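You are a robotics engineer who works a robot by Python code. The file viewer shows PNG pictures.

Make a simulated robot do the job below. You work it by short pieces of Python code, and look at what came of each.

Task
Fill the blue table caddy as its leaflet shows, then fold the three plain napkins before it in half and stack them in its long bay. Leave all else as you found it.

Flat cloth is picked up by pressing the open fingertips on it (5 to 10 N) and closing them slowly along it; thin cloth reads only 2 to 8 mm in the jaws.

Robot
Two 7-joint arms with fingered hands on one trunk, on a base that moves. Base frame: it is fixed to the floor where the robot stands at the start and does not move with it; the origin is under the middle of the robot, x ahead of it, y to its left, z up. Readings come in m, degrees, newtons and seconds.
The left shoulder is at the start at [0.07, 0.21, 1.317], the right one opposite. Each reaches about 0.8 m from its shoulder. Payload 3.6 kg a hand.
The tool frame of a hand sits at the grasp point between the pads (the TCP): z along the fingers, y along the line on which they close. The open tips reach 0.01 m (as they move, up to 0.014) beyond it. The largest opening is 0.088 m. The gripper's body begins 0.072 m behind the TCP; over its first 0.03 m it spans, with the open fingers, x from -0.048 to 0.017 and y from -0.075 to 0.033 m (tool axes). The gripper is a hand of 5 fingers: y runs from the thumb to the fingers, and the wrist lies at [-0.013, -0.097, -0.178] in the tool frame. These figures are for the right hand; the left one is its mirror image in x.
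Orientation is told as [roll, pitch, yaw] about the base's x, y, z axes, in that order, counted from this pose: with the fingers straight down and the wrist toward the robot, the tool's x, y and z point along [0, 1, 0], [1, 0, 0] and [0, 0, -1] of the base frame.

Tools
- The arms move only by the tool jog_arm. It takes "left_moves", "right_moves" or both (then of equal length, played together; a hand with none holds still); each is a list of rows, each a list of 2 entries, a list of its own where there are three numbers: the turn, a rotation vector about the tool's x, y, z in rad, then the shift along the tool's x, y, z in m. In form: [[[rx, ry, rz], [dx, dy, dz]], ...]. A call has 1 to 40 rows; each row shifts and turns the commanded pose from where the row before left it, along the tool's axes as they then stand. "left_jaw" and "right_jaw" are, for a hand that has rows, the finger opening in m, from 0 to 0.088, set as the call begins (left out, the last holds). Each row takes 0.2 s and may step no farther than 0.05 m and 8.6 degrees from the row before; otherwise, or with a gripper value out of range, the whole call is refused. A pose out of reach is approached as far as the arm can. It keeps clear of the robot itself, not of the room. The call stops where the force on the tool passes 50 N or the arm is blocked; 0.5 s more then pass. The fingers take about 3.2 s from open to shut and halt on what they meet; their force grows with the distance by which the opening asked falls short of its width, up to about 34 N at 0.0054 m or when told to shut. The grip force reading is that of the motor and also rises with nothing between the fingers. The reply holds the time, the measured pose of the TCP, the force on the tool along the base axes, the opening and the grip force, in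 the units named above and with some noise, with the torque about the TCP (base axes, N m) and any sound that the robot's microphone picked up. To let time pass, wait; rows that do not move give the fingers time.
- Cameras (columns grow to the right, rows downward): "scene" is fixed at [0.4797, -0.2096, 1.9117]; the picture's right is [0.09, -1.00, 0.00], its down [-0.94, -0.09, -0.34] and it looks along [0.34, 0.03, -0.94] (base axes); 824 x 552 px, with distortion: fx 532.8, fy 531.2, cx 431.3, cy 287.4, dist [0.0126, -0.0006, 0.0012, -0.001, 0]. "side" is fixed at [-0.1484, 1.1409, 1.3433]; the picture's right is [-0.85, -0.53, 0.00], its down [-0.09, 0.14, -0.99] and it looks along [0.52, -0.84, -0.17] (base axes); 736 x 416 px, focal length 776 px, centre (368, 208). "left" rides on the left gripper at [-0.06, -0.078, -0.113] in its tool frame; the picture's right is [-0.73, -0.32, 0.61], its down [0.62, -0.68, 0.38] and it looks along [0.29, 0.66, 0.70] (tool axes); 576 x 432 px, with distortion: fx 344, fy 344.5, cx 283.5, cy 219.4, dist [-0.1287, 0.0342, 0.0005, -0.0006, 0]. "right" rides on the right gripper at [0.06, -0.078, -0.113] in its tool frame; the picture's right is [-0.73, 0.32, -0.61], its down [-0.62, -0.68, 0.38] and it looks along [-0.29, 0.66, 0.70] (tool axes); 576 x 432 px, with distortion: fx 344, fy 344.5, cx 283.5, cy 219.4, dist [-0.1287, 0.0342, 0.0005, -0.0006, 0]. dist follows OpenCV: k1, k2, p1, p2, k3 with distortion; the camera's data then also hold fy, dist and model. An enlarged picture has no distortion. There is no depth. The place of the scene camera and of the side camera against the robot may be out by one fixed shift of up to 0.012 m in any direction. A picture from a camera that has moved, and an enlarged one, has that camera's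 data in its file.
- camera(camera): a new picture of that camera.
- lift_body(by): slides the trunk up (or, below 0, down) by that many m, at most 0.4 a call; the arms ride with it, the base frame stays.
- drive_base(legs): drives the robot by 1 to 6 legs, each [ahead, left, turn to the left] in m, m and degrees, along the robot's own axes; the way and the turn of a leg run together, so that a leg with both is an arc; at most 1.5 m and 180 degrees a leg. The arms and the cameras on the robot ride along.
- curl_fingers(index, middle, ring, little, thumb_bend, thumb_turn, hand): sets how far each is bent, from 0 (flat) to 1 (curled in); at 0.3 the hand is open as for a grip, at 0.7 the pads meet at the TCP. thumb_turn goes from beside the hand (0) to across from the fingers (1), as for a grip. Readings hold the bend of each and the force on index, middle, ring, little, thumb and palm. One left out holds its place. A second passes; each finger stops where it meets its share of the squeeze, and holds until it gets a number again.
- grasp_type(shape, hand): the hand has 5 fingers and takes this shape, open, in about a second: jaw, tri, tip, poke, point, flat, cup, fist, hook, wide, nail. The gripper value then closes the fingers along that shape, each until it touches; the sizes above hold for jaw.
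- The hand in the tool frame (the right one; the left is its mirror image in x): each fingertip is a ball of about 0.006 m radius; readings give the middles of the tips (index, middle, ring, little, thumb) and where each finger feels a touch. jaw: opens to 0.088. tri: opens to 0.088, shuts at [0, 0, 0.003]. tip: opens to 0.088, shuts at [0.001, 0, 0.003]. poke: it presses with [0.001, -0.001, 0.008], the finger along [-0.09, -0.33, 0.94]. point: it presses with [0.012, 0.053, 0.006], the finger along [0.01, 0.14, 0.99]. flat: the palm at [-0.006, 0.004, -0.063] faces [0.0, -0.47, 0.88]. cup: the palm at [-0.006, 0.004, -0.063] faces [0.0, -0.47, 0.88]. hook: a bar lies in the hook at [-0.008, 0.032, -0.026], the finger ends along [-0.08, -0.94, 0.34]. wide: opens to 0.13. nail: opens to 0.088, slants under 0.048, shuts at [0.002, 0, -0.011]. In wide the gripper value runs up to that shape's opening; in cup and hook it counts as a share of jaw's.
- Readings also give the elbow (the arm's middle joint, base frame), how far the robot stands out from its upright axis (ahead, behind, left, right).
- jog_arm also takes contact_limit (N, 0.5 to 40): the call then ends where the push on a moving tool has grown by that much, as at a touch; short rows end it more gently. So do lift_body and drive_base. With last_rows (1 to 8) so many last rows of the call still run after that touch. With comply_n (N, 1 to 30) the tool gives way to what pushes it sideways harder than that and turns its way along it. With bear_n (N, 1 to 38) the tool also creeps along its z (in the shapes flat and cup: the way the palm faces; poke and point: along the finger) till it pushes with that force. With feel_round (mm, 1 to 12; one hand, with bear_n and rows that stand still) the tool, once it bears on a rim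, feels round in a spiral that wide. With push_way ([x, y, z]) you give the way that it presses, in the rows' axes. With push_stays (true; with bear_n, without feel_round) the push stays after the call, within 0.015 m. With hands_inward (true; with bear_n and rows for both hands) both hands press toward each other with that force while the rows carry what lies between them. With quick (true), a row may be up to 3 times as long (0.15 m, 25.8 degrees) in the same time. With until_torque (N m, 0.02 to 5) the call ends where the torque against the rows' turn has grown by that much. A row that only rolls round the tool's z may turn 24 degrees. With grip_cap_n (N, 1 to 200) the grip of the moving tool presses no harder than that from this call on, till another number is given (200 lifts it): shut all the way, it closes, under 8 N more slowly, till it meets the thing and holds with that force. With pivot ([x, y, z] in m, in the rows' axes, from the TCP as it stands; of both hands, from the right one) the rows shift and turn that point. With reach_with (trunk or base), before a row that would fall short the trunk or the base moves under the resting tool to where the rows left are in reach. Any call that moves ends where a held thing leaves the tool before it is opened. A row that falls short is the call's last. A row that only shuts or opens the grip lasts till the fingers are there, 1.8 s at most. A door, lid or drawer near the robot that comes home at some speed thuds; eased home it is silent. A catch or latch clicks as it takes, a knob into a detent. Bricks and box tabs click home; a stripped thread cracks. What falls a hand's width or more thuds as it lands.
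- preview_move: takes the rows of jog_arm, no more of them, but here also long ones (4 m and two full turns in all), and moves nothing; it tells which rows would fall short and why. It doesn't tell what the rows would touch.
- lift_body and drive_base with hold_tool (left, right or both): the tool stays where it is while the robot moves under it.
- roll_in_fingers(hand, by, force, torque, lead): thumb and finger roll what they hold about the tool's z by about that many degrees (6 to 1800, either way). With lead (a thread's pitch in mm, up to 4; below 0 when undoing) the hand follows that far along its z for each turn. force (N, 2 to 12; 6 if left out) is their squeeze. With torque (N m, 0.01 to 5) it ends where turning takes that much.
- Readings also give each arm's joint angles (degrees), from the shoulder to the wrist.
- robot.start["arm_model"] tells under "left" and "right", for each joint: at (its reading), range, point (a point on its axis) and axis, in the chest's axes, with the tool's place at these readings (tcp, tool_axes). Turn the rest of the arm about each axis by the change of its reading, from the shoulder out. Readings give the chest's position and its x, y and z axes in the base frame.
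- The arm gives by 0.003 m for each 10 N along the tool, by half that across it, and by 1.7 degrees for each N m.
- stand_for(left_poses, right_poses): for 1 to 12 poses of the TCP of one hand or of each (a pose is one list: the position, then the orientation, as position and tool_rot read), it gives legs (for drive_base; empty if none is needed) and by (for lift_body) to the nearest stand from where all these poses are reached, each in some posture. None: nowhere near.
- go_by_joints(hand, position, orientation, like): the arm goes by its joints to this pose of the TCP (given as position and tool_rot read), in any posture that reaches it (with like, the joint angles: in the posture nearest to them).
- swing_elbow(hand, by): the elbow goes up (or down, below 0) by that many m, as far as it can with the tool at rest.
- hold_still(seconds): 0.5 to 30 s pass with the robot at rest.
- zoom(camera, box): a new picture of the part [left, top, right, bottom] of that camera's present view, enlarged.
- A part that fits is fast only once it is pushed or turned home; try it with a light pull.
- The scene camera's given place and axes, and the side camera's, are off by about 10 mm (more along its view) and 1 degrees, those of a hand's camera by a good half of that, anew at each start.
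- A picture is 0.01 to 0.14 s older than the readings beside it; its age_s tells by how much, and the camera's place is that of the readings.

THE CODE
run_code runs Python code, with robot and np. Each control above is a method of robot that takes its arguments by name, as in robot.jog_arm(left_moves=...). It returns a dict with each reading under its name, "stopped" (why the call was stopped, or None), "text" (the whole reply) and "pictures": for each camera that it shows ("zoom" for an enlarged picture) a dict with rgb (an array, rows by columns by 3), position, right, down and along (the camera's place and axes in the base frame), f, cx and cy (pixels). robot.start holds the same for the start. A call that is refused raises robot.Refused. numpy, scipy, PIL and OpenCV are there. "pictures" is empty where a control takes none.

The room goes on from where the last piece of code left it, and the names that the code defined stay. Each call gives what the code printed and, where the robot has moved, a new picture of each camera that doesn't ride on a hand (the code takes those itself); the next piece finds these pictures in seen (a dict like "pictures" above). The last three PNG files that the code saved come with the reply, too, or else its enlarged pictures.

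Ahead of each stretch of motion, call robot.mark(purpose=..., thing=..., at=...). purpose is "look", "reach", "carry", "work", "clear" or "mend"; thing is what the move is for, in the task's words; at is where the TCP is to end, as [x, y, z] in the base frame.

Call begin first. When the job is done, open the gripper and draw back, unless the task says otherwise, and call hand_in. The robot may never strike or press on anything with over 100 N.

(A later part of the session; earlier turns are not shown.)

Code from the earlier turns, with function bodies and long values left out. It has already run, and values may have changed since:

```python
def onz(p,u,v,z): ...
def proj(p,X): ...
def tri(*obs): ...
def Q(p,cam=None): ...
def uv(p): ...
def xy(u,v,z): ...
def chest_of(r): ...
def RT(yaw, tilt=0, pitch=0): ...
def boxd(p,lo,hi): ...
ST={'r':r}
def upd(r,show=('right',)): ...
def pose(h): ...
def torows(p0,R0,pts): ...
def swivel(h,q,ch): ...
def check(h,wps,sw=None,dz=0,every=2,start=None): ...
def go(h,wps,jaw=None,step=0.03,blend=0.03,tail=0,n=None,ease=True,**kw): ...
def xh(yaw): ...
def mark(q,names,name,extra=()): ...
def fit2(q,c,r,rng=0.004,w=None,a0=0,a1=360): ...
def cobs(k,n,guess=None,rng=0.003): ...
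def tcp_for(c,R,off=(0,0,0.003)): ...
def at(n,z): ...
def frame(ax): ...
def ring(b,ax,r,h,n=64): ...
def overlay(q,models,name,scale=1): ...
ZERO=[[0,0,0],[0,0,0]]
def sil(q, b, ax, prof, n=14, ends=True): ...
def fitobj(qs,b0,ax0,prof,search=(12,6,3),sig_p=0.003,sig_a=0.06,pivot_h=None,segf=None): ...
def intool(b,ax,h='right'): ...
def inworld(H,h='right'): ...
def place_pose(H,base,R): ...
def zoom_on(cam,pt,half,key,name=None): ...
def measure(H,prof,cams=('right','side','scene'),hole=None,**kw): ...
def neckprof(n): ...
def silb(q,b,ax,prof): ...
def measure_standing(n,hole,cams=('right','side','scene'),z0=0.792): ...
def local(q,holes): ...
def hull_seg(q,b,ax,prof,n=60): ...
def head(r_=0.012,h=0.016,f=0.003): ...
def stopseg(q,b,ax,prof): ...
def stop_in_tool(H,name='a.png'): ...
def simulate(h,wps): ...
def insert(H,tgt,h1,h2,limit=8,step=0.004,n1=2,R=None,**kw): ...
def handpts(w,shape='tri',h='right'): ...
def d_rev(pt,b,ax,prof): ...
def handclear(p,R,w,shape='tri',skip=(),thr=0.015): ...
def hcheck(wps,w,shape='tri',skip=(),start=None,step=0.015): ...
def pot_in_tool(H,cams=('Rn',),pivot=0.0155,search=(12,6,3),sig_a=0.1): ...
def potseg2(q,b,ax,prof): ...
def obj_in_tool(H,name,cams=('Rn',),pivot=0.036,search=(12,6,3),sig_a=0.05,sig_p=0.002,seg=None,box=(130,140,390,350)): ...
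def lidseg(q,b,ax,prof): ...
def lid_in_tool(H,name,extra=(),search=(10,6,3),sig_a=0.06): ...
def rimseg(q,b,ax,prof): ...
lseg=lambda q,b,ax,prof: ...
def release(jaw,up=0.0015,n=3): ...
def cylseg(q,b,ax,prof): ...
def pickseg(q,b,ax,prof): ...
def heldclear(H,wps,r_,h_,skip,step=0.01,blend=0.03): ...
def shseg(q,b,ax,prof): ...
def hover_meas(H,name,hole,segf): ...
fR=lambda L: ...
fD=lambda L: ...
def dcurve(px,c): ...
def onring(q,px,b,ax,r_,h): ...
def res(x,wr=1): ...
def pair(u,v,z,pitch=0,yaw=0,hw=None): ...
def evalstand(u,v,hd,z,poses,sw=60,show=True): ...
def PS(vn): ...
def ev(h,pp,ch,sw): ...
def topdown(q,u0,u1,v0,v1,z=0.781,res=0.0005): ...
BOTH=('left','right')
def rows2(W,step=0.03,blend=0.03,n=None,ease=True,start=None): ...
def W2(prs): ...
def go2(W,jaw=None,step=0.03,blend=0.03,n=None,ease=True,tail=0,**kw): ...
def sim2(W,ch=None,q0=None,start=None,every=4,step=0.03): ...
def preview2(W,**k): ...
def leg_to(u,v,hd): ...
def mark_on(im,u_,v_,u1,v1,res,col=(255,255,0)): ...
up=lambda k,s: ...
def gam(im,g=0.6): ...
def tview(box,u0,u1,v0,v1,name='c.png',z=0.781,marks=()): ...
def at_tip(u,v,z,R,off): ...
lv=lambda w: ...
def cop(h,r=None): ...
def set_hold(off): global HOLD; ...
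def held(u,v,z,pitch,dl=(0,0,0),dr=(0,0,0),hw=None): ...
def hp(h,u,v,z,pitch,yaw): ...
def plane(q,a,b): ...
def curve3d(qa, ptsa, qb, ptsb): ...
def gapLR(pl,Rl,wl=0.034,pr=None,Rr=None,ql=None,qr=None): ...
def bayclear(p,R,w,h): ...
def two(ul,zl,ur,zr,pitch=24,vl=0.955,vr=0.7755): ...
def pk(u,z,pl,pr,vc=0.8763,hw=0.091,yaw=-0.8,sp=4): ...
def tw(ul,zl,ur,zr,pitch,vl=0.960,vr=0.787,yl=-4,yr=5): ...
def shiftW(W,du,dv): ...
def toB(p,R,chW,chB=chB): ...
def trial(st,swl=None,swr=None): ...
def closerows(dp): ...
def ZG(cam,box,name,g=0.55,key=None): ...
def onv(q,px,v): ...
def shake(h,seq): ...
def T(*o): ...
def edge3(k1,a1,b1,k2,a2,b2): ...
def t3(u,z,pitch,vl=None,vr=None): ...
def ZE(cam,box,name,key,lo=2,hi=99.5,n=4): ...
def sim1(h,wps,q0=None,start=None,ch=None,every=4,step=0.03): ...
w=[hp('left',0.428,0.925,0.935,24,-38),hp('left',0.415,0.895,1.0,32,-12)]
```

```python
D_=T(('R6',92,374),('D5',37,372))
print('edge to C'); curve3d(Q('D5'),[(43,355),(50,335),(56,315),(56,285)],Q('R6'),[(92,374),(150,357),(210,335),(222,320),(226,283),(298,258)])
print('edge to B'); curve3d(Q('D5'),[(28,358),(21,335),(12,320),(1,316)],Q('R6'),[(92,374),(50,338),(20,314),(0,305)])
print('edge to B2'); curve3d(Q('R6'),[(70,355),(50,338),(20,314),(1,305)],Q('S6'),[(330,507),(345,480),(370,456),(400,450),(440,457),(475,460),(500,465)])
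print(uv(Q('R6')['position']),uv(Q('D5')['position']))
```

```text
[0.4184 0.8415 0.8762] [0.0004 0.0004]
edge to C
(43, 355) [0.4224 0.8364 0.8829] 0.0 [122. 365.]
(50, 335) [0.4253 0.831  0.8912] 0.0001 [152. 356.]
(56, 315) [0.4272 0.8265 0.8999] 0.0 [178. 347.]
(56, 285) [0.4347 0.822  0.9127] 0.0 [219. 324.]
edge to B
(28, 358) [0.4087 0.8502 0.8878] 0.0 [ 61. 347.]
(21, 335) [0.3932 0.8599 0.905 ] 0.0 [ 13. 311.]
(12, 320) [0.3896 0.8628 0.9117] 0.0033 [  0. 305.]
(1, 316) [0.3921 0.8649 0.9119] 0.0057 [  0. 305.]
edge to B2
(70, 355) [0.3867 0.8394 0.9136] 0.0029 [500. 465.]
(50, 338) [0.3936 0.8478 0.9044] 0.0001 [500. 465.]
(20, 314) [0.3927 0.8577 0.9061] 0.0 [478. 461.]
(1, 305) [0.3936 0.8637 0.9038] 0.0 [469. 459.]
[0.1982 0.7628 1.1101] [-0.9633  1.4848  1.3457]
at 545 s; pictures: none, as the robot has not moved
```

```python
def hs(h,u,v,z,psi,e):
    # handshake pose: fingers point along psi (table frame), e degrees below level, index side up
    return (xy(u,v,z),RT(psi-90,90-e,0) if h=='right' else RT(psi+90,-(90-e),0))
print(uv(chest_of(ST['r'])[0]))
for yl,pl in [(-65,32),(-70,32),(-65,40)]:
    print('left',yl,pl); sim1('left',[hp('left',0.385,0.91,1.185,pl,yl)],every=20)
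for psi,e in [(60,10),(75,10),(75,25),(90,15)]:
    print('right',psi,e); sim1('right',[hs('right',0.33,0.80,0.945,psi,e),hs('right',0.345,0.875,0.935,psi,e)],every=6)
```

```text
[-0.2378  0.8737  1.2751]
left -65 32
 0 [0.414, 0.895, 1.141] e0.000 [68, 27, -68, 98, 16, -61, 60] sw68 {'shelf': (np.float64(0.346), 'cam'), 'wall': (np.float64(0.207), 'flange'), 'table': (np.float64(0.324), 'elbow')}
 9 [0.385, 0.91, 1.185] e0.000 [78, 38, -70, 82, 113, -39, -37] sw74 {'shelf': (np.float64(0.48), 'flange'), 'wall': (np.float64(0.166), 'flange'), 'table': (np.float64(0.377), 'elbow')}
left -70 32
 0 [0.414, 0.895, 1.141] e0.000 [68, 27, -68, 98, 15, -61, 60] sw68 {'shelf': (np.float64(0.346), 'cam'), 'wall': (np.float64(0.207), 'flange'), 'table': (np.float64(0.324), 'elbow')}
10 [0.385, 0.91, 1.185] e0.000 [77, 35, -67, 77, 119, -46, -45] sw71 {'shelf': (np.float64(0.483), 'flange'), 'wall': (np.float64(0.157), 'flange'), 'table': (np.float64(0.373), 'elbow')}
left -65 40
 0 [0.414, 0.895, 1.141] e0.000 [68, 27, -68, 98, 15, -61, 60] sw68 {'shelf': (np.float64(0.346), 'cam'), 'wall': (np.float64(0.207), 'flange'), 'table': (np.float64(0.324), 'elbow')}
 9 [0.385, 0.91, 1.185] e0.000 [74, 39, -68, 84, 122, -33, -47] sw73 {'shelf': (np.float64(0.484), 'flange'), 'wall': (np.float64(0.17), 'flange'), 'table': (np.float64(0.36), 'elbow')}
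right 60 10
 0 [0.325, 0.716, 1.042] e0.000 [23, 30, -29, 119, 5, -67, 39] sw39 {'shelf': (np.float64(0.173), 'flange'), 'wall': (np.float64(0.293), 'flange'), 'table': (np.float64(0.183), 'elbow')}
 6 [0.328, 0.756, 0.996] e0.000 [10, 21, -20, 111, 12, -44, 55] sw27 {'shelf': (np.float64(0.178), 'flange'), 'wall': (np.float64(0.292), 'flange'), 'table': (np.float64(0.161), 'elbow')}
12 [0.33, 0.798, 0.948] e0.000 [5, 13, -19, 94, 30, -14, 65] sw18 {'shelf': (np.float64(0.235), 'wrist'), 'wall': (np.float64(0.295), 'flange'), 'table': (np.float64(0.126), 'fore')}
16 [0.345, 0.875, 0.935] e0.000 [8, -1, -20, 84, 23, -10, 62] sw3 {'shelf': (np.float64(0.288), 'wrist'), 'wall': (np.float64(0.28), 'flange'), 'table': (np.float64(0.115), 'wrist')}
right 75 10
 0 [0.325, 0.716, 1.042] e0.000 [23, 30, -29, 119, 5, -67, 39] sw39 {'shelf': (np.float64(0.172), 'flange'), 'wall': (np.float64(0.293), 'flange'), 'table': (np.float64(0.184), 'elbow')}
 6 [0.328, 0.756, 0.996] e0.000 [14, 26, -21, 108, 27, -44, 48] sw33 {'shelf': (np.float64(0.161), 'flange'), 'wall': (np.float64(0.281), 'flange'), 'table': (np.float64(0.169), 'elbow')}
12 [0.33, 0.798, 0.948] e0.000 [18, 30, -37, 87, 96, -9, 19] sw47 {'shelf': (np.float64(0.19), 'wrist'), 'wall': (np.float64(0.271), 'flange'), 'table': (np.float64(0.132), 'wrist')}
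16 [0.345, 0.875, 0.935] e0.000 [23, 19, -43, 78, 92, -4, 21] sw39 {'shelf': (np.float64(0.242), 'wrist'), 'wall': (np.float64(0.256), 'flange'), 'table': (np.float64(0.114), 'wrist')}
right 75 25
 0 [0.325, 0.716, 1.042] e0.000 [23, 30, -29, 119, 5, -67, 39] sw39 {'shelf': (np.float64(0.173), 'flange'), 'wall': (np.float64(0.293), 'flange'), 'table': (np.float64(0.184), 'elbow')}
 6 [0.328, 0.764, 0.987] e0.000 [15, 23, -21, 108, 25, -49, 49] sw31 {'shelf': (np.float64(0.167), 'wrist'), 'wall': (np.float64(0.277), 'flange'), 'table': (np.float64(0.163), 'elbow')}
12 [0.339, 0.847, 0.939] e0.000 [15, 13, -24, 89, 42, -30, 49] sw21 {'shelf': (np.float64(0.208), 'wrist'), 'wall': (np.float64(0.26), 'flange'), 'table': (np.float64(0.144), 'fore')}
14 [0.345, 0.875, 0.935] e0.000 [16, 8, -25, 86, 37, -30, 49] sw17 {'shelf': (np.float64(0.228), 'wrist'), 'wall': (np.float64(0.254), 'flange'), 'table': (np.float64(0.142), 'fore')}
right 90 15
 0 [0.325, 0.716, 1.042] e0.000 [23, 30, -29, 119, 6, -67, 38] sw39 {'shelf': (np.float64(0.172), 'flange'), 'wall': (np.float64(0.292), 'flange'), 'table': (np.float64(0.185), 'elbow')}
 6 [0.328, 0.759, 0.992] e0.000 [19, 29, -23, 104, 42, -45, 38] sw38 {'shelf': (np.float64(0.136), 'wrist'), 'wall': (np.float64(0.265), 'flange'), 'table': (np.float64(0.178), 'elbow')}
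12 [0.333, 0.817, 0.943] e0.000 [20, 19, -23, 76, 96, -38, 5] sw31 {'shelf': (np.float64(0.155), 'wrist'), 'wall': (np.float64(0.238), 'flange'), 'table': (np.float64(0.135), 'flange')}
15 [0.345, 0.875, 0.935] e0.000 [24, 12, -27, 71, 92, -33, 5] sw26 {'shelf': (np.float64(0.194), 'wrist'), 'wall': (np.float64(0.226), 'flange'), 'table': (np.float64(0.127), 'flange')}
at 545 s; pictures: none, as the robot has not moved
```

```python
robot.mark(purpose='reach',thing='white napkin',at=xy(0.345,0.875,0.935).tolist())
r=upd(robot.grasp_type(shape='tip',hand='right'),())
W={'left':[hp('left',0.385,0.91,1.185,32,-66)],'right':[hs('right',0.325,0.765,0.955,72,15)]}
sim2(W,step=0.02,every=6)
rows,_=rows2(W,step=0.016)
r=upd(robot.jog_arm(left_moves=rows['left']+[ZERO]*3,right_moves=rows['right']+[ZERO]*3,right_jaw=0.05),BOTH)
ZG('scene',[90,20,330,215],'a.png',0.8,'S5'); ZG('right',[0,0,576,432],'b.png',0.7,'R5'); ZG('side',[0,200,160,360],'c.png',0.7,'D5')
```

```text
0 | l [0.41, 0.89, 1.14] e0.000 [68, 27, -68, 98, 15, -63, 60] sw68 wall0.21 sh0.34 | r [0.32, 0.72, 1.04] e0.000 [23, 30, -29, 119, 5, -67, 38] sw39 wall0.29 sh0.17 gap0.101
 6 | l [0.4, 0.9, 1.16] e0.000 [72, 35, -69, 98, 36, -43, 43] sw72 wall0.20 sh0.40 | r [0.32, 0.73, 1.01] e0.000 [16, 28, -21, 114, 19, -53, 47] sw35 wall0.29 sh0.15 gap0.160
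12 | l [0.39, 0.91, 1.17] e0.000 [81, 40, -78, 91, 81, -28, 2] sw81 wall0.18 sh0.45 | r [0.32, 0.75, 0.98] e0.000 [11, 26, -18, 104, 38, -35, 49] sw34 wall0.28 sh0.15 gap0.247
18 | l [0.38, 0.91, 1.18] e0.000 [77, 37, -67, 81, 113, -42, -38] sw72 wall0.16 sh0.48 | r [0.32, 0.77, 0.96] e0.000 [12, 29, -26, 93, 70, -16, 40] sw41 wall0.28 sh0.17 gap0.301
left uvz [0.3851 0.9102 1.1853] rot [0.1, -32.2, -73.4] F [1.0, 1.7, 0.4] w 0.0 g 7.5 q [76.4, 37.3, -66.4, 82.1, 111.8, -41.3, -36.8] elbow [0.088 1.245 1.225]
right uvz [0.3253 0.7666 0.9554] rot [74.8, 0.0, -25.7] F [-1.5, -0.4, 0.4] w 0.0505 g 0.0 q [10.9, 28.1, -25.2, 93.5, 68.2, -17.3, 41.4] elbow [-0.098  0.529  1.009]
["left joints allow a turn about the tool's z of: [50.0, -10.0]", "right joints allow a turn about the tool's z of: [150.0, 0.0]"]
at 552 s; pictures: scene, side, a.png, b.png, c.png
```

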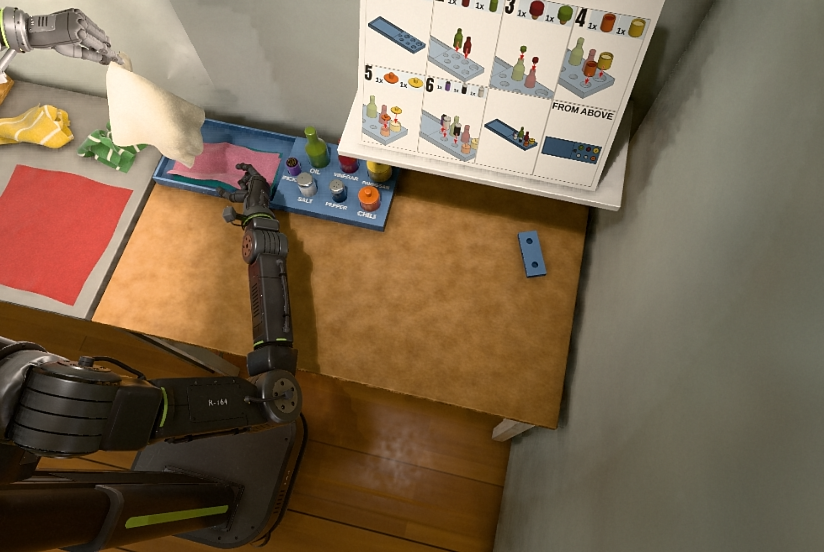

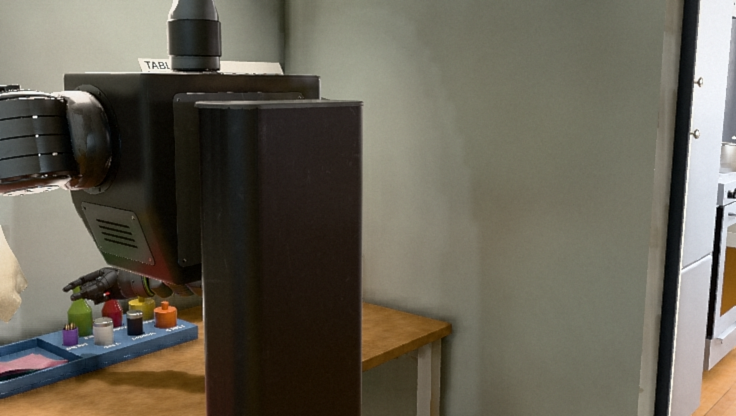

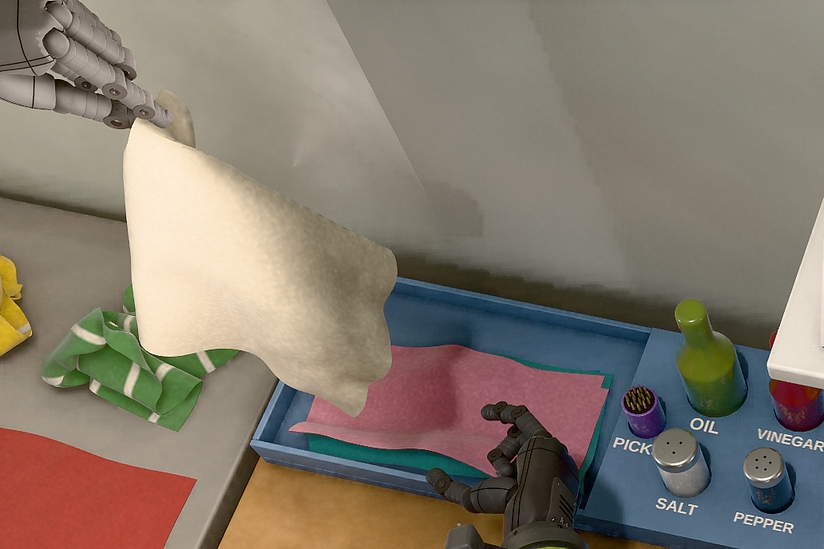

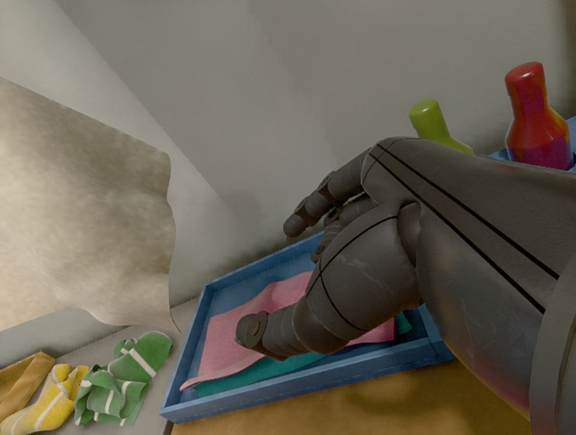

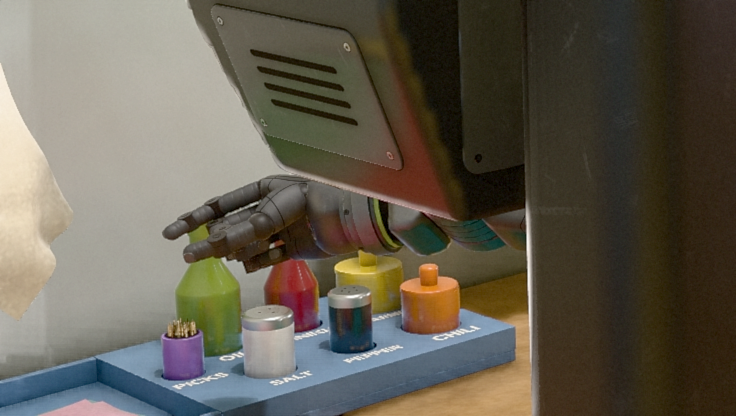

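```python
ZG('scene',[160,110,240,185],'a.png',0.9,'S6'); ZG('right',[40,190,260,355],'b.png',0.8,'R6'); ZG('side',[0,265,80,330],'c.png',0.9,'D6')
for k,px in (('S5',(356,417)),):
    X,e=tri((Q('S5'),356,417),(Q('R5'),180,334),(Q('D5'),19,320)); print(uv(X),e)
```

```text
[0.3471 0.8782 0.9204] [0.0016125638348890995, 0.0015659434640365687, 0.0002857622030918918]
at 552 s; pictures: a.png, b.png, c.png
```

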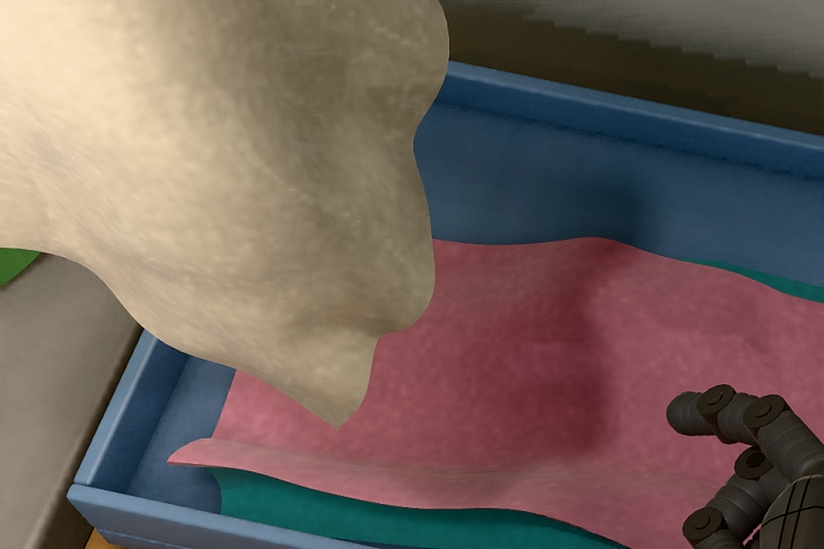

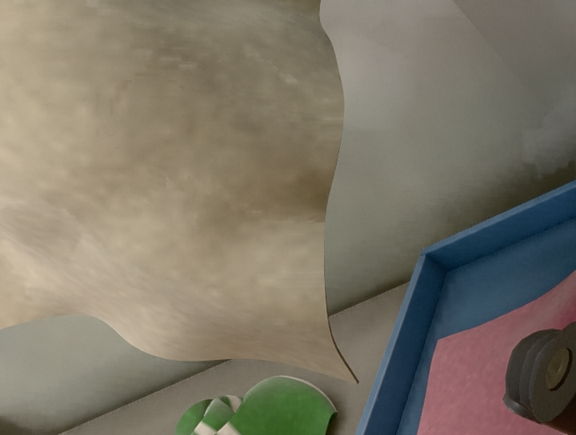

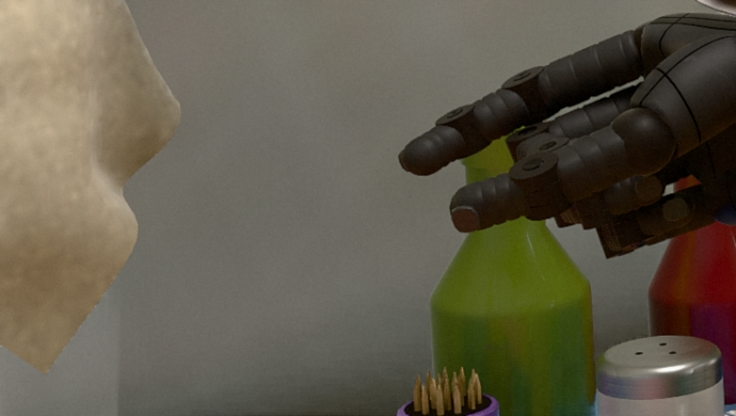

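```python
D_=T(('S6',339,429),('R6',358,383),('D6',46,373))
print('edge to C'); curve3d(Q('D6'),[(65,347),(88,316),(110,286),(135,245)],Q('S6'),[(339,429),(362,402),(372,370),(378,337),(415,325),(433,290)])
curve3d(Q('D6'),[(65,347),(88,316),(110,286),(135,245)],Q('R6'),[(358,383),(332,340),(325,290),(325,215),(340,140),(343,100)])
print('edge to B'); curve3d(Q('D6'),[(25,360),(2,345)],Q('S6'),[(339,429),(290,398),(240,368),(150,332)])
curve3d(Q('R6'),[(330,372),(290,363),(230,358),(170,360)],Q('S6'),[(339,429),(290,398),(240,368),(150,332),(100,275)])
```

```text
[0.3467 0.8785 0.92  ] [0.0006 0.0005 0.0001]
edge to C
(65, 347) [0.3448 0.8737 0.9266] 0.0 [341. 427.]
(88, 316) [0.3421 0.8682 0.9346] 0.0 [344. 423.]
(110, 286) [0.3397 0.8627 0.9423] 0.0 [347. 419.]
(135, 245) [0.3405 0.8548 0.952 ] 0.0 [360. 404.]
(65, 347) [0.3443 0.874  0.9268] 0.0 [351. 371.]
(88, 316) [0.3419 0.8682 0.9346] 0.0 [342. 357.]
(110, 286) [0.3398 0.8628 0.9424] 0.0001 [332. 340.]
(135, 245) [0.3403 0.8549 0.9521] 0.0001 [327. 305.]
edge to B
(25, 360) [0.348  0.8833 0.9245] 0.0 [318. 415.]
(2, 345) [0.3486 0.8889 0.9299] 0.0 [293. 400.]
(330, 372) [0.3482 0.8847 0.9257] 0.0 [311. 412.]
(290, 363) [0.3493 0.8933 0.933 ] 0.0 [275. 389.]
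(230, 358) [0.351  0.9096 0.9414] 0.0 [212. 357.]
(170, 360) [0.3505 0.9248 0.9495] 0.0002 [150. 332.]
at 552 s; pictures: none, as the robot has not moved
```

```python
w=[hs('right',0.332,0.83,0.936,74,8),hs('right',0.3444,0.877,0.9375,74,5)]
sim1('right',w,every=20)
robot.mark(purpose='reach',thing='white napkin',at=w[-1][0].tolist())
r=go('right',w,jaw=0.034,step=0.016)
p,R=pose('right'); print([uv(p+R@np.array(t)).round(4).tolist() for t in r['right_fingertips']])
ZG('side',[0,265,80,330],'a.png',0.9,'D6'); ZG('right',[150,170,400,360],'b.png',0.8,'R6')
```

```text
0 [0.326, 0.775, 0.953] e0.000 [12, 28, -27, 92, 72, -15, 39] sw40 {'shelf': (np.float64(0.181), 'wrist'), 'wall': (np.float64(0.279), 'flange'), 'table': (np.float64(0.143), 'flange')}
 5 [0.344, 0.877, 0.938] e0.000 [15, 9, -27, 76, 103, -14, -3] sw20 {'shelf': (np.float64(0.252), 'wrist'), 'wall': (np.float64(0.258), 'flange'), 'table': (np.float64(0.102), 'wrist')}
right uvz [0.3438 0.8762 0.9378] rot [85.1, 0.1, -23.3] F [-1.1, -0.1, 0.1] w 0.0335 g 0.0 q [14.7, 8.3, -25.4, 76.6, 101.1, -15.6, -1.4] elbow [-0.072  0.63   0.987]
["right joints allow a turn about the tool's z of: [0.0, 0.0]"]
  err mm [-0.6 -0.8  0.3] deg 0.4 sw 18 shelf (np.float64(0.252), 'wrist') chest z 1.275
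[[0.3662, 0.8734, 0.9378], [0.3301, 0.8377, 0.9344], [0.3252, 0.8315, 0.9206], [0.323, 0.8265, 0.9125], [0.3223, 0.8845, 0.9374]]
at 556 s; pictures: scene, side, a.png, b.png
```

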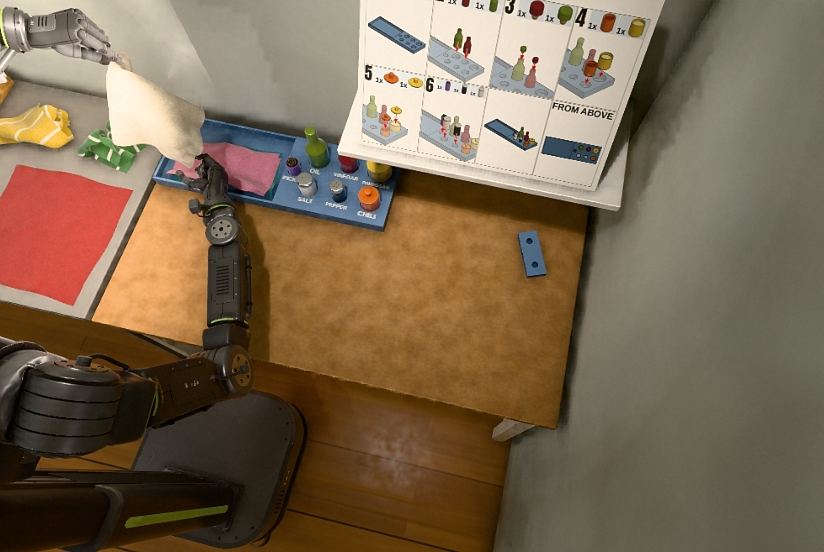

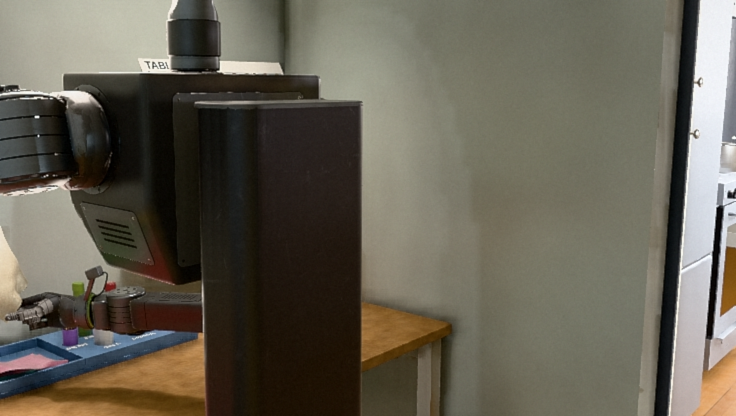

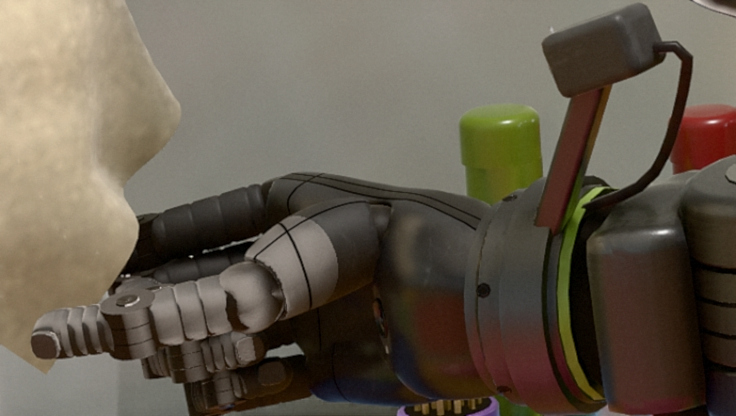

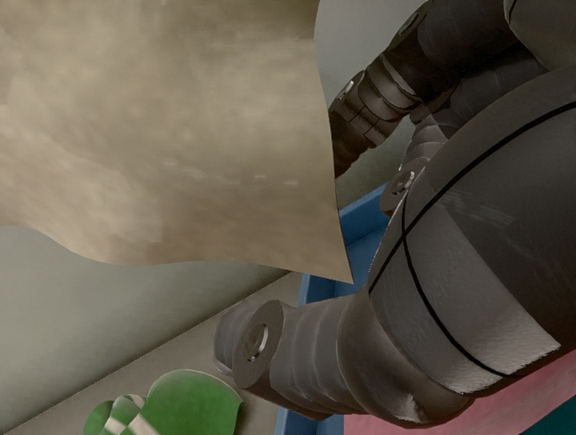

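```python
r=upd(robot.jog_arm(right_moves=[ZERO]*7,right_jaw=0.0,grip_cap_n=10),('right',)); print(r['right_fingertips'])
ZG('right',[170,170,420,360],'b.png',0.8,'R6')
# plan: right up into the normal pose, left down to the left
for yr in (0,20):
    W={'right':[(xy(0.345,0.85,1.02),RT(-10+yr*0.3,55,10)),hp('right',0.345,0.815,1.15,38,yr)],
       'left':[hp('left',0.37,1.00,1.13,32,-55),hp('left',0.345,1.02,1.00,32,-40)]}
    print('==',yr); sim2(W,step=0.025,every=3)
    rows,pts=rows2(W,step=0.025); print([round(float(np.linalg.norm(a[0]-b[0])),3) for a,b in zip(pts['left'],pts['right'])])
```

```text
right uvz [0.3438 0.8761 0.9378] rot [85.1, 0.1, -23.3] F [-1.3, 0.2, 0.1] w 0.0 g 9.8 q [14.7, 8.3, -25.4, 76.6, 101.1, -15.6, -1.4] elbow [-0.072  0.63   0.987]
["right joints allow a turn about the tool's z of: [0.0, 0.0]"]
[[0.0021, 0.003, 0.0027], [-0.0069, -0.0032, -0.0489], [-0.0202, -0.006, -0.0532], [-0.0306, -0.0057, -0.0586], [-0.0022, -0.0032, 0.003]]
== 0
 0 | l [0.38, 0.91, 1.18] e0.000 [76, 37, -67, 82, 112, -41, -37] sw71 wall0.17 sh0.48 | r [0.34, 0.87, 0.94] e0.000 [17, 12, -30, 78, 97, -12, 7] sw24 wall0.26 sh0.25 gap0.269
 3 | l [0.38, 0.95, 1.16] e0.000 [73, 44, -67, 87, 110, -37, -35] sw74 wall0.18 sh0.51 | r [0.34, 0.86, 0.98] e0.000 [13, 6, -19, 94, 35, -33, 49] sw12 wall0.26 sh0.21 gap0.225
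 6 | l [0.37, 0.99, 1.14] e0.000 [70, 50, -67, 92, 109, -33, -34] sw76 wall0.19 sh0.54 | r [0.34, 0.85, 1.03] e0.000 [17, 4, -18, 105, 16, -54, 54] sw10 wall0.26 sh0.21 gap0.202
 9 | l [0.36, 1.0, 1.1] e0.000 [66, 54, -70, 96, 103, -25, -29] sw80 wall0.21 sh0.55 | r [0.34, 0.84, 1.06] e0.000 [21, 5, -22, 111, 4, -63, 51] sw13 wall0.27 sh0.24 gap0.180
12 | l [0.36, 1.01, 1.06] e0.000 [64, 56, -77, 99, 90, -16, -16] sw85 wall0.23 sh0.54 | r [0.34, 0.83, 1.1] e0.000 [27, 7, -28, 115, -6, -71, 46] sw18 wall0.28 sh0.26 gap0.167
15 | l [0.35, 1.02, 1.01] e0.000 [54, 56, -72, 100, 61, -12, 8] sw84 wall0.24 sh0.54 | r [0.35, 0.82, 1.14] e0.000 [33, 8, -34, 117, -14, -77, 39] sw24 wall0.29 sh0.27 gap0.174
17 | l [0.34, 1.02, 1.0] e0.000 [48, 55, -67, 100, 53, -13, 13] sw81 wall0.25 sh0.54 | r [0.35, 0.82, 1.15] e0.000 [35, 9, -36, 117, -16, -79, 36] sw26 wall0.29 sh0.27 gap0.180
[0.247, 0.234, 0.216, 0.201, 0.19, 0.182, 0.18, 0.178, 0.175, 0.172, 0.173, 0.179, 0.188, 0.201, 0.217, 0.234, 0.248, 0.254]
== 20
 0 | l [0.38, 0.91, 1.18] e0.000 [76, 37, -67, 82, 112, -41, -37] sw71 wall0.17 sh0.48 | r [0.34, 0.87, 0.94] e0.000 [16, 12, -30, 78, 97, -13, 6] sw24 wall0.26 sh0.24 gap0.269
 3 | l [0.38, 0.95, 1.16] e0.000 [73, 44, -67, 87, 110, -37, -35] sw74 wall0.18 sh0.51 | r [0.34, 0.86, 0.98] e0.000 [16, 11, -23, 93, 42, -31, 48] sw19 wall0.26 sh0.20 gap0.231
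 6 | l [0.37, 0.99, 1.14] e0.000 [70, 50, -67, 92, 109, -33, -34] sw76 wall0.19 sh0.54 | r [0.35, 0.85, 1.03] e0.000 [21, 12, -22, 103, 28, -50, 52] sw20 wall0.25 sh0.19 gap0.214
 9 | l [0.36, 1.0, 1.1] e0.000 [66, 54, -70, 96, 103, -25, -29] sw80 wall0.21 sh0.55 | r [0.35, 0.84, 1.06] e0.000 [25, 15, -26, 109, 21, -55, 48] sw25 wall0.26 sh0.20 gap0.205
12 | l [0.36, 1.01, 1.06] e0.000 [64, 56, -77, 99, 90, -16, -16] sw85 wall0.23 sh0.54 | r [0.34, 0.83, 1.1] e0.000 [30, 19, -30, 113, 16, -59, 41] sw30 wall0.27 sh0.22 gap0.202
15 | l [0.35, 1.02, 1.01] e0.000 [54, 56, -72, 100, 61, -12, 8] sw84 wall0.24 sh0.54 | r [0.34, 0.82, 1.14] e0.000 [36, 22, -34, 117, 13, -62, 34] sw36 wall0.28 sh0.22 gap0.216
17 | l [0.34, 1.02, 1.0] e0.000 [48, 55, -67, 100, 53, -13, 13] sw81 wall0.25 sh0.54 | r [0.34, 0.82, 1.15] e0.000 [38, 24, -35, 118, 12, -63, 31] sw38 wall0.28 sh0.22 gap0.224
[0.247, 0.233, 0.216, 0.201, 0.189, 0.182, 0.179, 0.178, 0.175, 0.172, 0.173, 0.179, 0.188, 0.201, 0.217, 0.234, 0.248, 0.254]
at 559 s; pictures: scene, side, b.png
```

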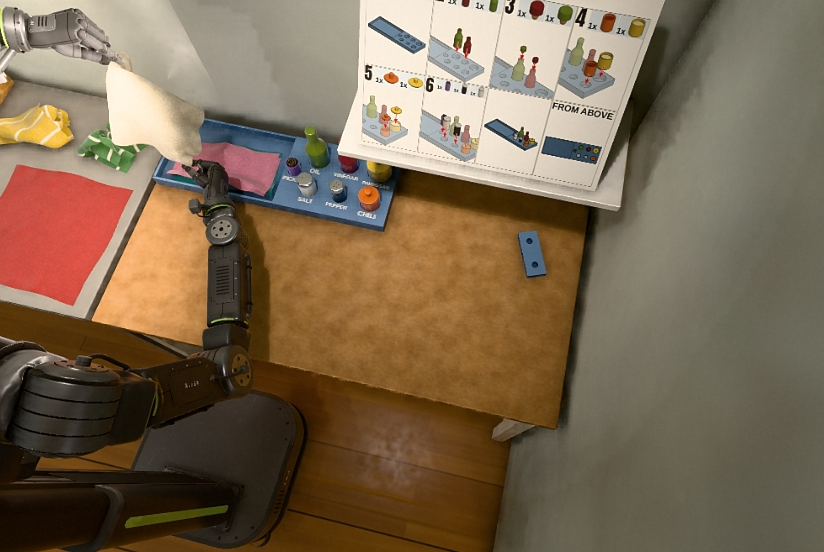

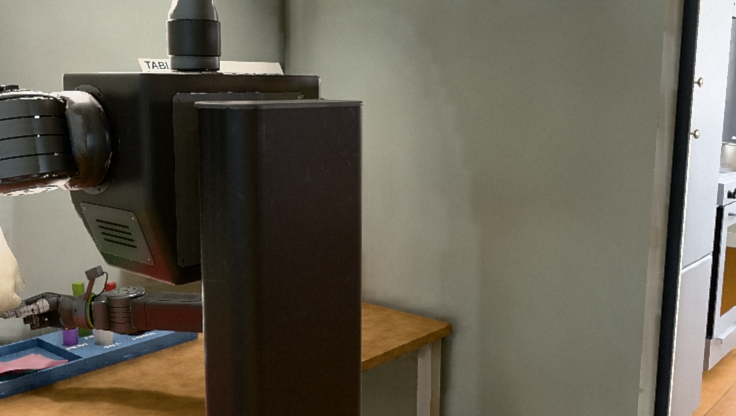

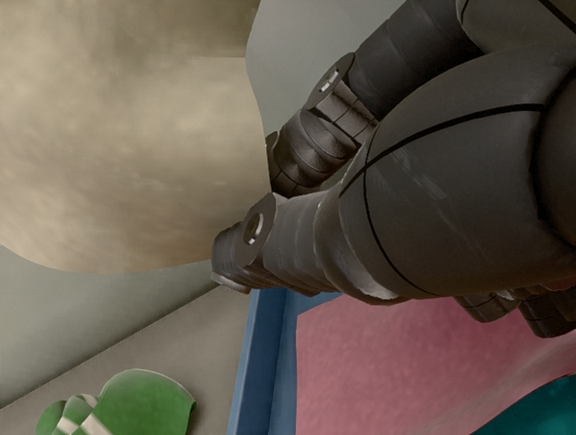

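```python
W={'right':[(xy(0.345,0.845,1.02),RT(-5,55,12)),hp('right',0.34,0.805,1.175,42,15)],
   'left':[hp('left',0.37,1.005,1.15,32,-55),hp('left',0.34,1.01,1.04,32,-40)]}
sim2(W,step=0.025,every=30)
rows,pts=rows2(W,step=0.025); print([round(float(np.linalg.norm(a[0]-b[0])),3) for a,b in zip(pts['left'],pts['right'])])
robot.mark(purpose='carry',thing='white napkin',at=W['right'][-1][0].tolist())
r=go2(W,step=0.02,tail=1)
ZG('scene',[70,20,330,215],'a.png',0.8,'S5'); ZG('right',[0,0,576,432],'b.png',0.7,'R5'); ZG('left',[0,0,576,432],'c.png',0.7,'L5')
```

```text
0 | l [0.38, 0.91, 1.18] e0.000 [76, 37, -66, 82, 112, -41, -37] sw71 wall0.17 sh0.48 | r [0.34, 0.87, 0.94] e0.000 [16, 12, -30, 78, 97, -12, 6] sw24 wall0.26 sh0.24 gap0.270
17 | l [0.34, 1.01, 1.04] e0.000 [54, 57, -68, 106, 49, -18, 22] sw81 wall0.25 sh0.53 | r [0.34, 0.81, 1.18] e0.000 [36, 21, -32, 122, 5, -67, 32] sw34 wall0.29 sh0.23 gap0.201
[0.248, 0.237, 0.222, 0.21, 0.202, 0.196, 0.194, 0.194, 0.191, 0.185, 0.182, 0.184, 0.19, 0.199, 0.212, 0.228, 0.24, 0.245]
left uvz [0.3399 1.0103 1.0401] rot [-0.5, -32.0, -47.6] F [0.7, 0.2, 1.1] w 0.0 g 8.1 q [53.4, 57.3, -68.1, 106.2, 49.6, -18.1, 21.2] elbow [-0.008  1.325  1.172]
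right uvz [0.3381 0.8046 1.1743] rot [0.1, -42.3, 7.1] F [0.2, 1.7, -0.3] w 0.0 g 10.0 q [38.1, 23.9, -35.5, 122.6, 4.3, -66.7, 36.5] elbow [0.02  0.552 1.064]
["left joints allow a turn about the tool's z of: [0.0, -70.0]", "right joints allow a turn about the tool's z of: [40.0, -250.0]"]
   left err mm [-0.1  0.3  0.1] deg 0.5 sw 81
   right err mm [-1.9 -0.4 -0.7] deg 0.3 sw 38
   chest [-0.2383  0.875   1.2752]
at 564 s; pictures: scene, side, a.png, b.png, c.png
```

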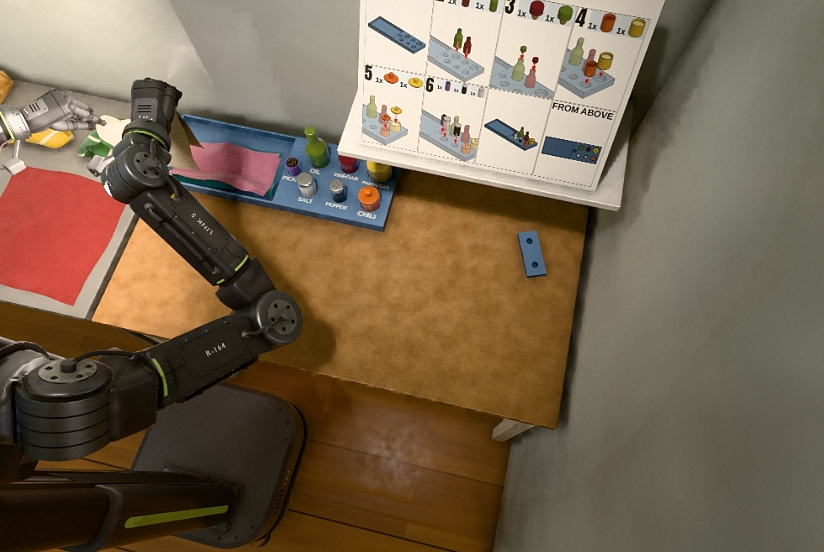

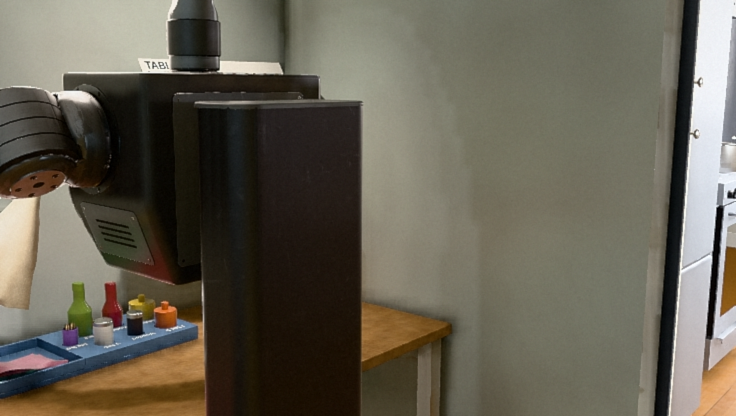

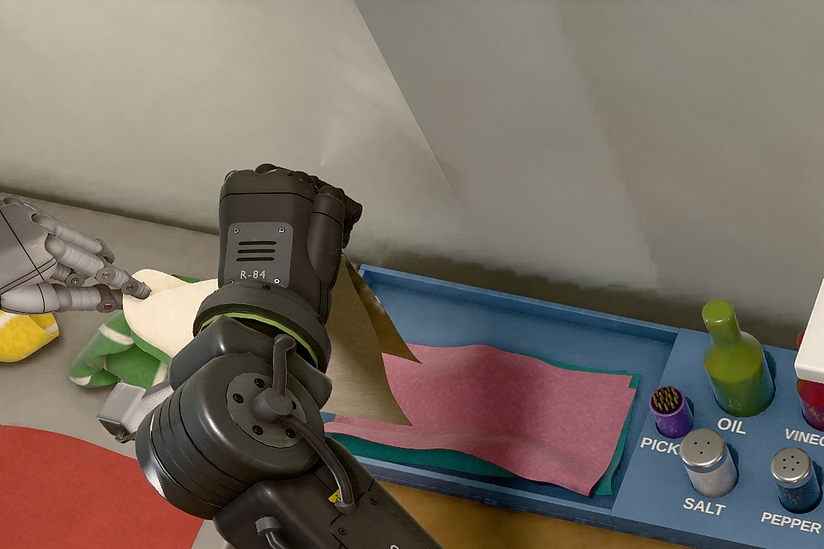

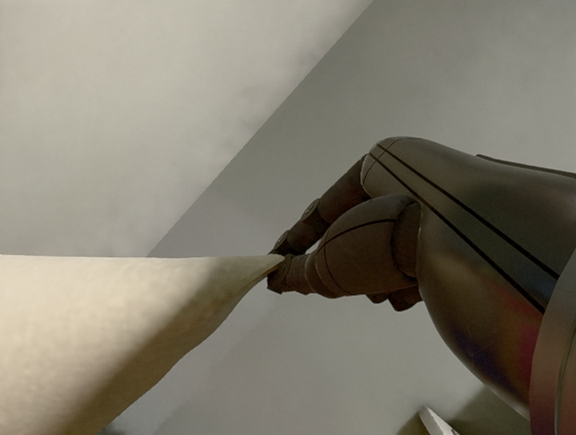

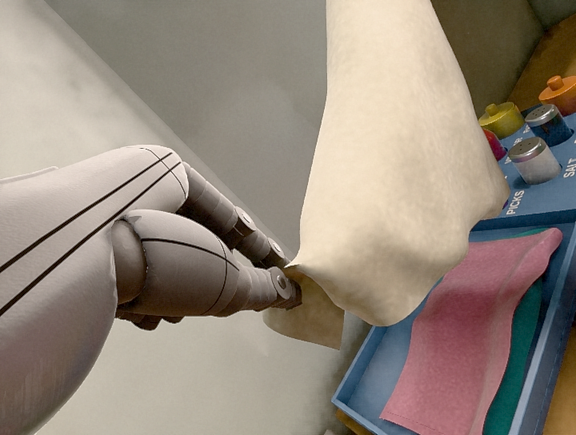

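```python
ZG('left',[320,140,560,340],'a.png',1.3,'L6'); ZG('side',[0,190,120,320],'b.png',1.2,'D6'); ZG('scene',[160,100,220,180],'c.png',0.6,'S6')
```

```text
at 564 s; pictures: a.png, b.png, c.png
```

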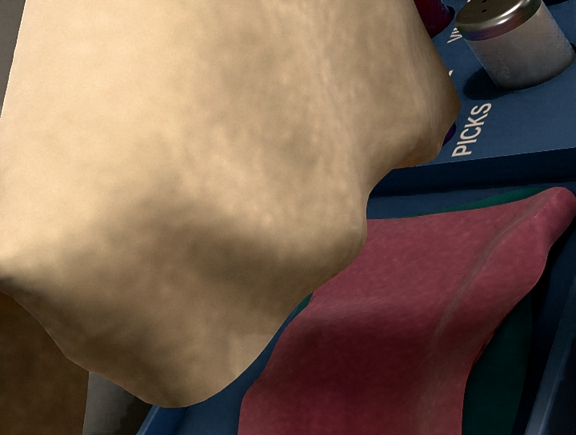

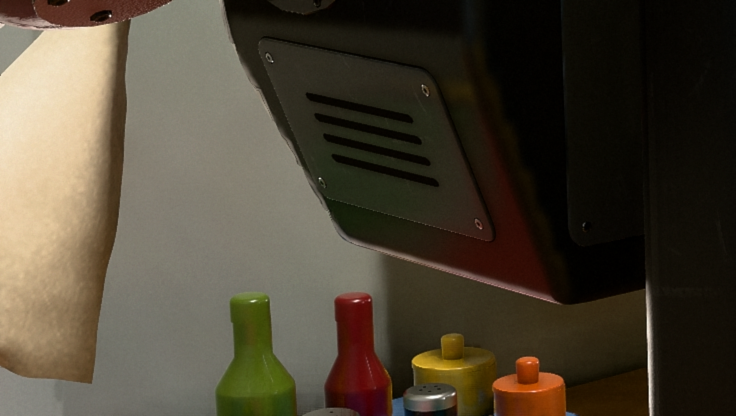

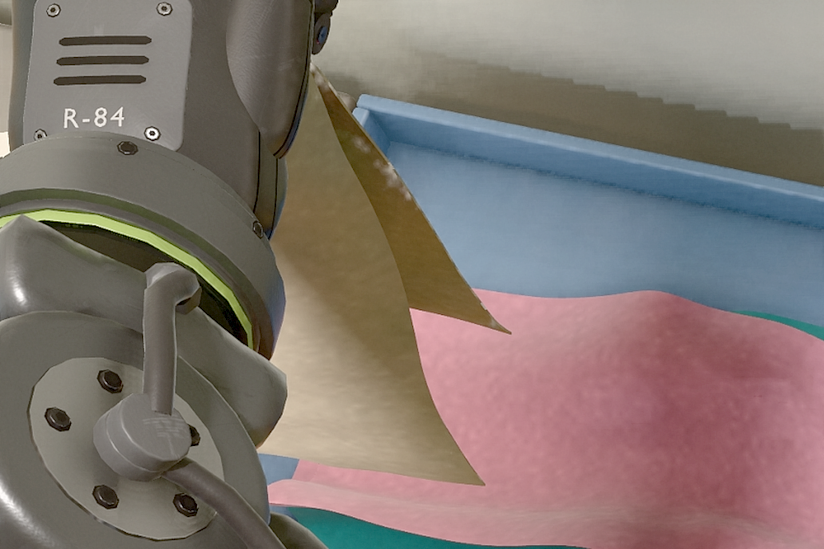

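```python
B_=T(('S6',485,485),('D6',93,383)); pr=pose('right')[0]; pl=pose('left')[0]
print('B-D',np.linalg.norm(B_-pr),'B-left',np.linalg.norm(B_-pl))
for z in (0.92,0.94,0.96,0.98,1.0):
    X=onz(Q('S6'),511,333,z); print(z,uv(X).round(3),'toD %.3f toLeft %.3f'%(np.linalg.norm(X-pr),np.linalg.norm(X-pl)),'side px',proj(Q('D6'),X)[0].round())
ZG('right',[60,220,320,430],'a.png',0.7,'R6')
```

```text
[0.3385 0.8424 0.9381] [0.0002 0.0002]
B-D 0.23921199411614677 B-left 0.19642960945574944
0.92 [0.402 0.866 0.92 ] toD 0.269 toLeft 0.198 side px [ -3. 401.]
0.94 [0.391 0.854 0.94 ] toD 0.245 toLeft 0.193 side px [ 26. 366.]
0.96 [0.38  0.841 0.96 ] toD 0.221 toLeft 0.192 side px [ 56. 330.]
0.98 [0.369 0.828 0.98 ] toD 0.198 toLeft 0.194 side px [ 85. 295.]
1.0 [0.358 0.816 1.   ] toD 0.176 toLeft 0.200 side px [115. 259.]
at 564 s; pictures: a.png
```

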